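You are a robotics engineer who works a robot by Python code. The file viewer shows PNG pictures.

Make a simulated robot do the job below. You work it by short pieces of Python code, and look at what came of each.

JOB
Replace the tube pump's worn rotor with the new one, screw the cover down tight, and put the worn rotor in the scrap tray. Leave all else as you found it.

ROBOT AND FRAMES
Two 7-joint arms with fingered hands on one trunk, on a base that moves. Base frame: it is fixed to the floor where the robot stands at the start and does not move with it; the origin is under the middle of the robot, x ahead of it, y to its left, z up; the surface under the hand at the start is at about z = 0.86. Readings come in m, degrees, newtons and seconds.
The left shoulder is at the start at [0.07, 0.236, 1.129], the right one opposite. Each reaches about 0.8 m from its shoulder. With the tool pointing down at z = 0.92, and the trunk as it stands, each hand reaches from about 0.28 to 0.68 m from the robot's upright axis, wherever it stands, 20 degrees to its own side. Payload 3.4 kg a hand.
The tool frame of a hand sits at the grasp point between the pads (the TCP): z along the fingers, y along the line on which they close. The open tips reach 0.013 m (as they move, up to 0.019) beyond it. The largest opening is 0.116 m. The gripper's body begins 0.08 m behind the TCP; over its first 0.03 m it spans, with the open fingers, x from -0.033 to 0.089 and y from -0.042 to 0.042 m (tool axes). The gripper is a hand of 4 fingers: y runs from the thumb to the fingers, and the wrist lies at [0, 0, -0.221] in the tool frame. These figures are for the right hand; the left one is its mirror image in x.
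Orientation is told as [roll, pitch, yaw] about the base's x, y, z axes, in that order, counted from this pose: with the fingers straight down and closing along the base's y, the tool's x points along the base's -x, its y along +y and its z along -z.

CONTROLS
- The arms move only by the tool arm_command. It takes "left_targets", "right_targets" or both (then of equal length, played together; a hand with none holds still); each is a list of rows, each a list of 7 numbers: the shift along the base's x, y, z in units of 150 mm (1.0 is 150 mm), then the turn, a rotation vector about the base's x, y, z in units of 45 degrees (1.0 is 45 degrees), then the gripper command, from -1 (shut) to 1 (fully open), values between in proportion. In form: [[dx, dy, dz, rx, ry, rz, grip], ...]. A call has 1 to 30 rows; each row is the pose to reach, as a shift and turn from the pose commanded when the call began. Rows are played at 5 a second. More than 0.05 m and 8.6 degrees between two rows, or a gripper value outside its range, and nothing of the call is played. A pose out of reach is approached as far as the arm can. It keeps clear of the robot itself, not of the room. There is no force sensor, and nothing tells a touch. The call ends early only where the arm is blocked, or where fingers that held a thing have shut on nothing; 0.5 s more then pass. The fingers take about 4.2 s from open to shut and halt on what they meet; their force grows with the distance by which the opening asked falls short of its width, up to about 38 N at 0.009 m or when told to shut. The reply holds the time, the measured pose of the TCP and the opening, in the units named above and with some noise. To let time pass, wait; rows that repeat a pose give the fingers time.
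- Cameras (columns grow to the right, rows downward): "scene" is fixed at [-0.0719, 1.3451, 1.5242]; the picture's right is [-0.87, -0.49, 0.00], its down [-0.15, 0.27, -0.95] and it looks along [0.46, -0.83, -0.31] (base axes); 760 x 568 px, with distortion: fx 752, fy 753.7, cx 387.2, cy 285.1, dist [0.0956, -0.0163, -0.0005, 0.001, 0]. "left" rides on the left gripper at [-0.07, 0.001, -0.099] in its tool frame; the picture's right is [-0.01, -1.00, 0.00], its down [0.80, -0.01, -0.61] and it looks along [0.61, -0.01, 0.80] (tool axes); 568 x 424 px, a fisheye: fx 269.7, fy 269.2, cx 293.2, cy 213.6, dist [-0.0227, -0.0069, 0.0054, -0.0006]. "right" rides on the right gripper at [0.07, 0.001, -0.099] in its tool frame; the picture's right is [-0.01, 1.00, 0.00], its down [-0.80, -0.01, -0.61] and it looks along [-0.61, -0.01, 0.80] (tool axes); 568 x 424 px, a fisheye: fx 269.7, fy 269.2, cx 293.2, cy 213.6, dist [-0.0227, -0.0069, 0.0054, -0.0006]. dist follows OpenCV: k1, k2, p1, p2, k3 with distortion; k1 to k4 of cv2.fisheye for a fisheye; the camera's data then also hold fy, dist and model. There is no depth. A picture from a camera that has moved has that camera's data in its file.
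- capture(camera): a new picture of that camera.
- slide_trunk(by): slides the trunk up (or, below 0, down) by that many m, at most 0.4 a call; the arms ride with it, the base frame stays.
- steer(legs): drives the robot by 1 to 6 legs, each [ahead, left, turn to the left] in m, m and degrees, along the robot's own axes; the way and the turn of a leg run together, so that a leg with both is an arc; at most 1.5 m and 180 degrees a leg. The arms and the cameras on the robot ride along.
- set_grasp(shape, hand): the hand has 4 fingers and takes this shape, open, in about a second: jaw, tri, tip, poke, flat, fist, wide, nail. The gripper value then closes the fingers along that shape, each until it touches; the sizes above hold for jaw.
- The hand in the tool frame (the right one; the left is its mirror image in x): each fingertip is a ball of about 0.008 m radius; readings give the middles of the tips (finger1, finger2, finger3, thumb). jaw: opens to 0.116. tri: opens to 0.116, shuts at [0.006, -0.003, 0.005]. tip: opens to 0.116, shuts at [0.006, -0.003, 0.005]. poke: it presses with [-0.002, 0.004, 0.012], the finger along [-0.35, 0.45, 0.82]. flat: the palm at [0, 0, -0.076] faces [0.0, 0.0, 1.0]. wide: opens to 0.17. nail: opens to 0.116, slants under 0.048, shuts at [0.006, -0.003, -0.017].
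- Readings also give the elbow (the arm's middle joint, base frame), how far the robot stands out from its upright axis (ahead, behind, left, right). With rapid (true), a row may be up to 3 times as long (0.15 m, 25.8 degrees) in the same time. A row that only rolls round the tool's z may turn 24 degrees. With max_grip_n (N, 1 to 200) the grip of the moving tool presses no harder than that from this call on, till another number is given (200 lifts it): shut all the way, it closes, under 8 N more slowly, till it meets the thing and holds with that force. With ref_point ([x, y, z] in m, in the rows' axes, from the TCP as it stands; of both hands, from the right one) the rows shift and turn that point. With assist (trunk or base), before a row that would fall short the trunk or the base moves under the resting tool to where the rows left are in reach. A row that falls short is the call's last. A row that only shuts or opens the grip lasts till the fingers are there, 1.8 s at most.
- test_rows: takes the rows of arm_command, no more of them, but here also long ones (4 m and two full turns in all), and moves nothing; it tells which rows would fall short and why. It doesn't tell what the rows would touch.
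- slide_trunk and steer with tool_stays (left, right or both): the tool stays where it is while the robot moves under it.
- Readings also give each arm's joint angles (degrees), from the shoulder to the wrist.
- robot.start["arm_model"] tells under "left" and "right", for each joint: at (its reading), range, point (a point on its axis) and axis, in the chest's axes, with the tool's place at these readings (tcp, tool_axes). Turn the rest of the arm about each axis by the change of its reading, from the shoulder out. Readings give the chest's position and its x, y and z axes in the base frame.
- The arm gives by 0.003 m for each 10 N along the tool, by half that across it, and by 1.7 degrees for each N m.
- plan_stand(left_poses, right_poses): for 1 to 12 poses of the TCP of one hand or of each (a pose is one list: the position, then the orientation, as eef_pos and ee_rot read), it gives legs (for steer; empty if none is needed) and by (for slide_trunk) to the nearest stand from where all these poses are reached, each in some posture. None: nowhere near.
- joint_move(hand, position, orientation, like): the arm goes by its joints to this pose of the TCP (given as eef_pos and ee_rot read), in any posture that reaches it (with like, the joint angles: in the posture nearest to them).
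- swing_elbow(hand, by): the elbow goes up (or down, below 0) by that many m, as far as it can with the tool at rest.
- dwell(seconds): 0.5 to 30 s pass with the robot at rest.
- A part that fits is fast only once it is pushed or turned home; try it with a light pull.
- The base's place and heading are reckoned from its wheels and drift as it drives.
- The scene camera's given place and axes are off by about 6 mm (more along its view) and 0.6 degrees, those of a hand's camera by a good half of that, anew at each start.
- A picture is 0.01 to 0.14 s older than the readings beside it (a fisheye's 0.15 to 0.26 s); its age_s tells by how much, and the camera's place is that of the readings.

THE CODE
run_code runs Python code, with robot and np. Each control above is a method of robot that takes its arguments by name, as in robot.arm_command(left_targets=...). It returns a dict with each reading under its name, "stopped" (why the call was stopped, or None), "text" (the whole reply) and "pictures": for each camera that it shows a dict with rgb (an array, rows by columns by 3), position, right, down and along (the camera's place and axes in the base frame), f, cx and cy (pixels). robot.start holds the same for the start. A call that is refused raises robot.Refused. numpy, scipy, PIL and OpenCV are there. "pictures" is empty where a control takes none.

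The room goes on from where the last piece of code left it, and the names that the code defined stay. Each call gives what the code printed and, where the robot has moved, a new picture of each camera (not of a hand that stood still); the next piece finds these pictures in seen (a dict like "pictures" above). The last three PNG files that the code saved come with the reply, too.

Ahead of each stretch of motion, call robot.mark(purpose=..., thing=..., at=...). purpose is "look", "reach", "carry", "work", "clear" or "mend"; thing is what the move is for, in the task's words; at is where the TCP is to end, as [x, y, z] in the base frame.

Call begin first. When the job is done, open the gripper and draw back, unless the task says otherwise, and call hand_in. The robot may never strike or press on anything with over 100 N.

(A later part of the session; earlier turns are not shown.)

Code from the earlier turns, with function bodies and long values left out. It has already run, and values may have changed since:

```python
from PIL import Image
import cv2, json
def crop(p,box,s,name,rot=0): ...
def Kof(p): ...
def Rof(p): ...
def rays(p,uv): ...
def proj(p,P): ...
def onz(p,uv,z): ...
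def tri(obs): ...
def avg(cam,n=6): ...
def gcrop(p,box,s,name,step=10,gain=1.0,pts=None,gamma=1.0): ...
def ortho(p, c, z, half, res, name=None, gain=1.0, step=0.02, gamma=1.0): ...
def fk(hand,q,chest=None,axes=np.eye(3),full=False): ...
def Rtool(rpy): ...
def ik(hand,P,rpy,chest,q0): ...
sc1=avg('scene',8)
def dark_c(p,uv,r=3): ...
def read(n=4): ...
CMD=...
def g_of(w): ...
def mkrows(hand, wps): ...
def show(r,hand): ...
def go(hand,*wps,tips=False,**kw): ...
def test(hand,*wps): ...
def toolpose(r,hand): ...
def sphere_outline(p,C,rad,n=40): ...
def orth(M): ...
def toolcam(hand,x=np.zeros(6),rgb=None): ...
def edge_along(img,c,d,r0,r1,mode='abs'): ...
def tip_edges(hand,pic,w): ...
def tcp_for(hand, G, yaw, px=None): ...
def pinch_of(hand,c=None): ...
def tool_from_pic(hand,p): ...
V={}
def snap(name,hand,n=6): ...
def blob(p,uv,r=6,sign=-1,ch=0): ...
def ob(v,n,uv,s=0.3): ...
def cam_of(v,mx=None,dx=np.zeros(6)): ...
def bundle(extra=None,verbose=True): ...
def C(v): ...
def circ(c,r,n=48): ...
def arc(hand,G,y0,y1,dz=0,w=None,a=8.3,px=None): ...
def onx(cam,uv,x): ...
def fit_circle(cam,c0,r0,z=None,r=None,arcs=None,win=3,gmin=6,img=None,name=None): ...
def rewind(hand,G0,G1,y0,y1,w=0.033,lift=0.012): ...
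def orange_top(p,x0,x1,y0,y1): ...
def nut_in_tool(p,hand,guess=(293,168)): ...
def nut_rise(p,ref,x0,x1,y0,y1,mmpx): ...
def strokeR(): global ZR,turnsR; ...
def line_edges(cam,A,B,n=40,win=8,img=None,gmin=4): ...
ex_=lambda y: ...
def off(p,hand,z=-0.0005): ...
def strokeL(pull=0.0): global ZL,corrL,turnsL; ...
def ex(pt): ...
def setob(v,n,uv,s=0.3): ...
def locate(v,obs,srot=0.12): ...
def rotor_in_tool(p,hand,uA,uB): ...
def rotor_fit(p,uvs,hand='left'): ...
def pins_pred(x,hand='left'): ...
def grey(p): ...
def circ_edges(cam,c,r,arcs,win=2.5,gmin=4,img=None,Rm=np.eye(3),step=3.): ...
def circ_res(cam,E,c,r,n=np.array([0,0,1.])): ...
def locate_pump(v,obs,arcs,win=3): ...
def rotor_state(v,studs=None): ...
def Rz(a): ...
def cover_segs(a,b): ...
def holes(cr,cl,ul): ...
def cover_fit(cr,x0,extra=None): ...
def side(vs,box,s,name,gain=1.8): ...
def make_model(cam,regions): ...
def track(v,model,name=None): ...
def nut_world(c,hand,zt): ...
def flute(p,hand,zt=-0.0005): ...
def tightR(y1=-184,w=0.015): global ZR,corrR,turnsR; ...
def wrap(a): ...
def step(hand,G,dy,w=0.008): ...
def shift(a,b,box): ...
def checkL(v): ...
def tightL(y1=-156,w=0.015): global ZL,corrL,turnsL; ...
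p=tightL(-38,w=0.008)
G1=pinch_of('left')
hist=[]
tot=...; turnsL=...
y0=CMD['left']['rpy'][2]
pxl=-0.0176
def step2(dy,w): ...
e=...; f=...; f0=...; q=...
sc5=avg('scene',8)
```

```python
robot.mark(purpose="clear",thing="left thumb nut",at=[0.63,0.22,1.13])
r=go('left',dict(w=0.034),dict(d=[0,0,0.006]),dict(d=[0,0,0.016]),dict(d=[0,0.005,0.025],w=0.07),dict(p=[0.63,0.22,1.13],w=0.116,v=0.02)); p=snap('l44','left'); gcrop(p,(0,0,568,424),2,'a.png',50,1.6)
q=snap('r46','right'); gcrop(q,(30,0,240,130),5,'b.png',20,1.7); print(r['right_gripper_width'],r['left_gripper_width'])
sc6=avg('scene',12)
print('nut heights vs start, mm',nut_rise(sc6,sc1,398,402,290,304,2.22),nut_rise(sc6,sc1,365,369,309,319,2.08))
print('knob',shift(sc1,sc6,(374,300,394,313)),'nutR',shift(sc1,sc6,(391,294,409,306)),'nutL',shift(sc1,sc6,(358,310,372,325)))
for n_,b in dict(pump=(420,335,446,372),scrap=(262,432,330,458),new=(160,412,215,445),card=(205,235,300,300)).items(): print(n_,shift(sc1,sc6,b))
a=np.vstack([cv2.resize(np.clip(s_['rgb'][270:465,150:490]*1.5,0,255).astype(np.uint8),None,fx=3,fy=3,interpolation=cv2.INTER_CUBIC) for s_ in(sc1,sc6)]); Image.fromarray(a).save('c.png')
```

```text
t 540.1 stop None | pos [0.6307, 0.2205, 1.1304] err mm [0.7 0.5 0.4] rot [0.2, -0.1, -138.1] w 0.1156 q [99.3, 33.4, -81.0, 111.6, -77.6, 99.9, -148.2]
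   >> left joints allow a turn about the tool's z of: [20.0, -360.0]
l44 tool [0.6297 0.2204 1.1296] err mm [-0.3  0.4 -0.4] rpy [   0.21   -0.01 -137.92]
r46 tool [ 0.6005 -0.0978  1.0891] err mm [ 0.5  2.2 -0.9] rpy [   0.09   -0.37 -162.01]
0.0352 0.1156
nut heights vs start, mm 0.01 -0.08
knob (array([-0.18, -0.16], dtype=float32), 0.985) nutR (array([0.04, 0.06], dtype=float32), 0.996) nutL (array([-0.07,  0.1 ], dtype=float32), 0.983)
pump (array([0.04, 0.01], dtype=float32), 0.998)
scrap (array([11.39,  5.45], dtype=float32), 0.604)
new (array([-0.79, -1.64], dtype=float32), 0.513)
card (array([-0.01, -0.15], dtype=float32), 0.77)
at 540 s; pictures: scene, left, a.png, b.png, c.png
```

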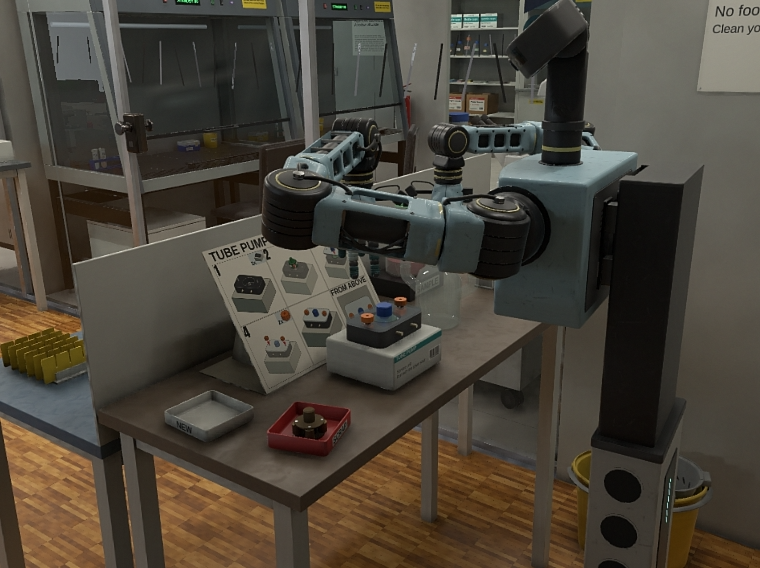

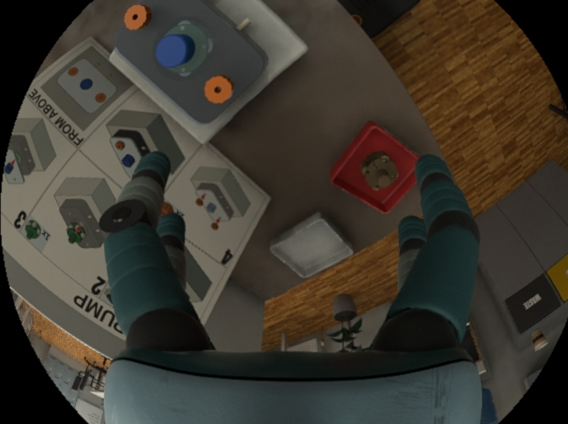

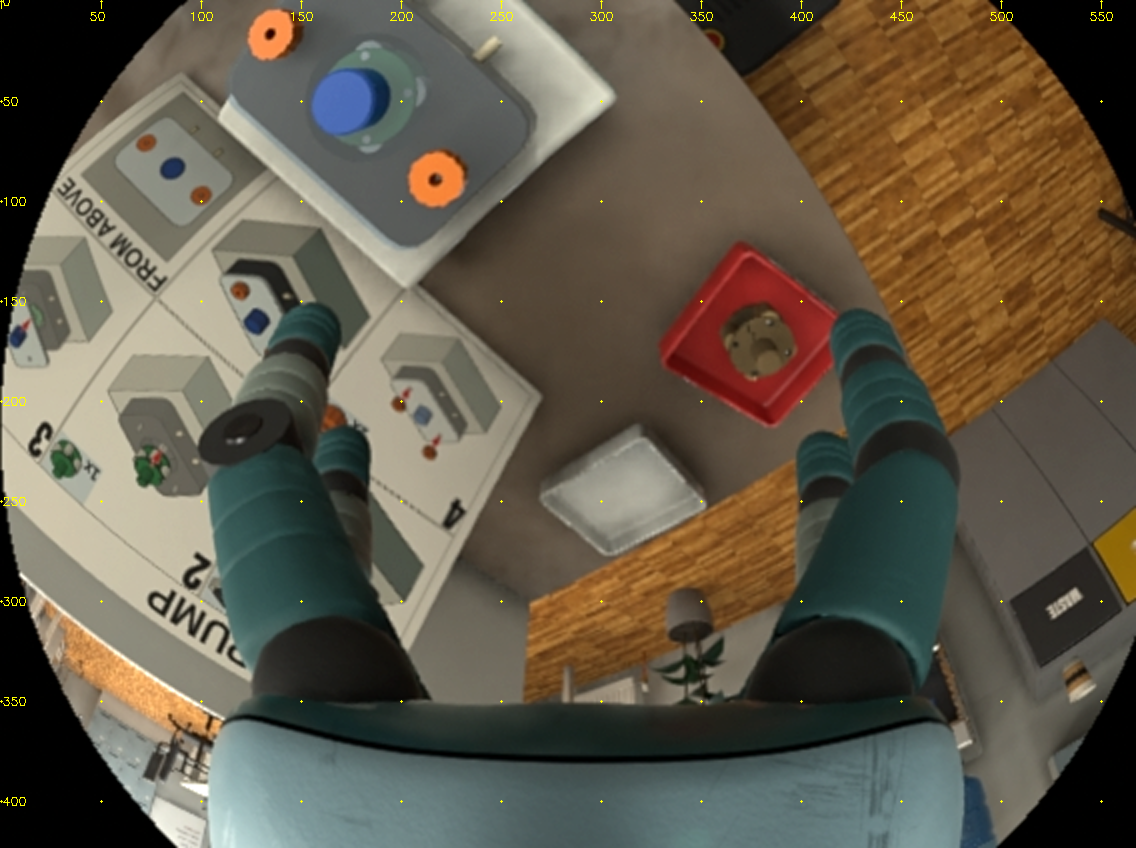

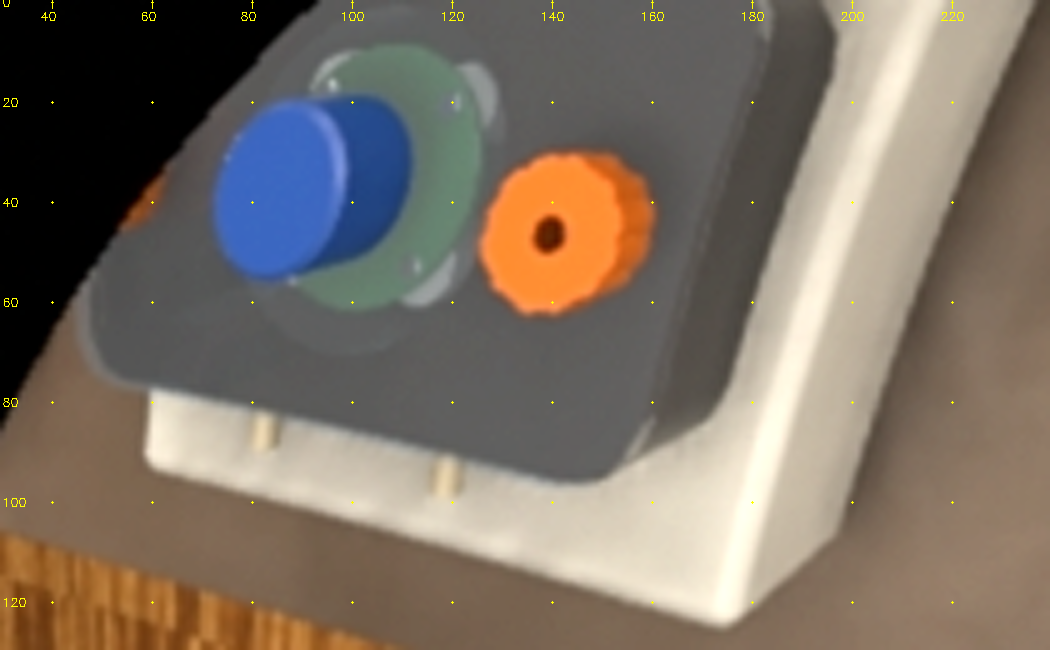

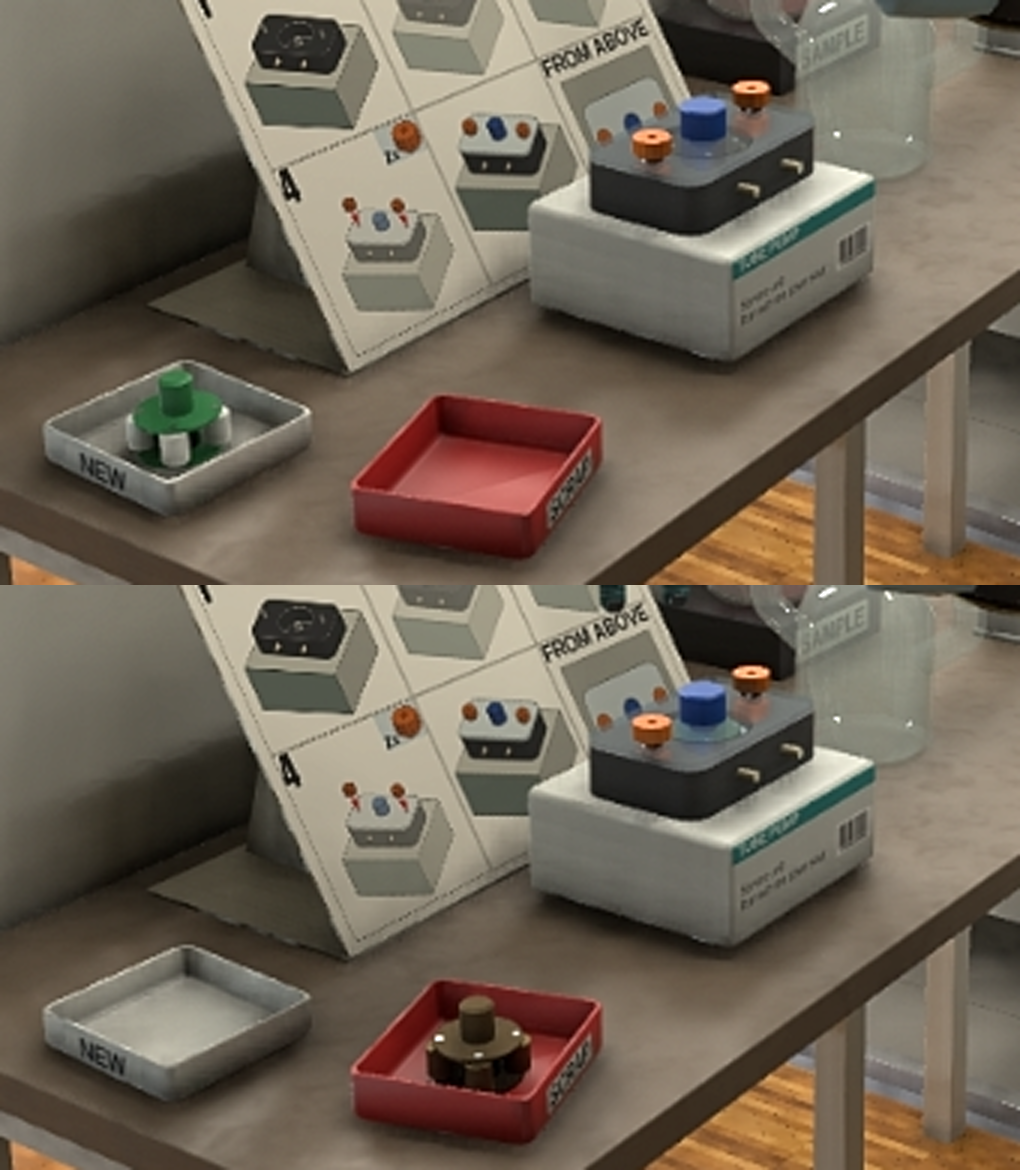

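```python
robot.mark(purpose="clear",thing="tube pump",at=[0.60,-0.10,1.12])
r=go('right',dict(d=[0,0,0.03],w=0.116,n=3))
try:
    print(r['text'])
except Exception as e:
    print(r, e)
```

```text
t 541.9 stop None | pos [0.598, -0.1004, 1.1205] err mm [-2.  -0.4  0.5] rot [0.1, -0.2, -162.0] w 0.1146 q [115.1, 70.6, -97.8, 128.3, 106.4, -97.5, 130.1]
   >> right joints allow a turn about the tool's z of: [40.0, -300.0]
time_s: 541.9
left_eef_pos: [0.6306, 0.2205, 1.1304]
left_ee_rot: [0.1, 0.0, -138.1]
left_gripper_width: 0.1156
left_shape: jaw
left_fingertips: [[-0.019, 0.0656, 0.0046], [0.0193, 0.0664, 0.0043], [0.0186, -0.0657, 0.0052], [-0.0195, -0.0669, 0.0051]]
left_joint angles: [99.3, 33.5, -81.0, 111.6, -77.6, 99.9, -148.2]
left_elbow: [0.5499, 0.5073, 1.2931]
right_eef_pos: [0.598, -0.1004, 1.1205]
right_ee_rot: [0.1, -0.2, -162.0]
right_gripper_width: 0.1146
right_shape: tri
right_fingertips: [[0.0191, 0.0659, 0.0053], [-0.0187, 0.0653, 0.0041], [-0.0191, -0.0658, 0.0051], [0.0191, -0.0664, 0.0037]]
right_joint angles: [115.1, 70.6, -97.8, 128.3, 106.4, -97.5, 130.1]
right_elbow: [0.4148, -0.3386, 1.2965]
right joints allow a turn about the tool's z of: [40.0, -300.0]
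trunk travel left (down, up): [-0.755, 0.185]
robot x, y, heading: [0.2375, 0.1457, -0.4]
stands out: [0.464, 0.263, 0.425, 0.551]
chest position: [0.2398, 0.1466, 1.2494]
chest axes: [[1.0, -0.0017, -0.0024], [0.0017, 1.0, 0.0007], [0.0024, -0.0007, 1.0]]
at 542 s; pictures: scene, right
```

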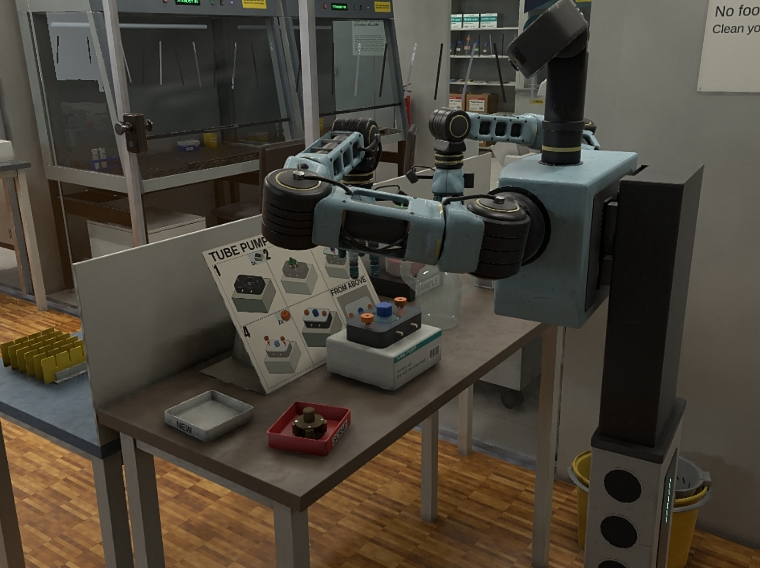

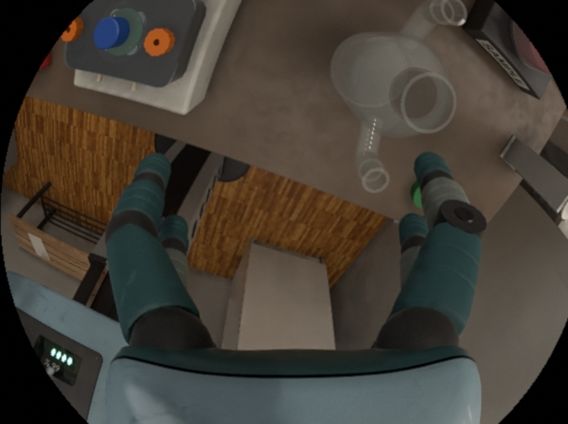

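Request:
hand_in()

```text
Handed in.
```

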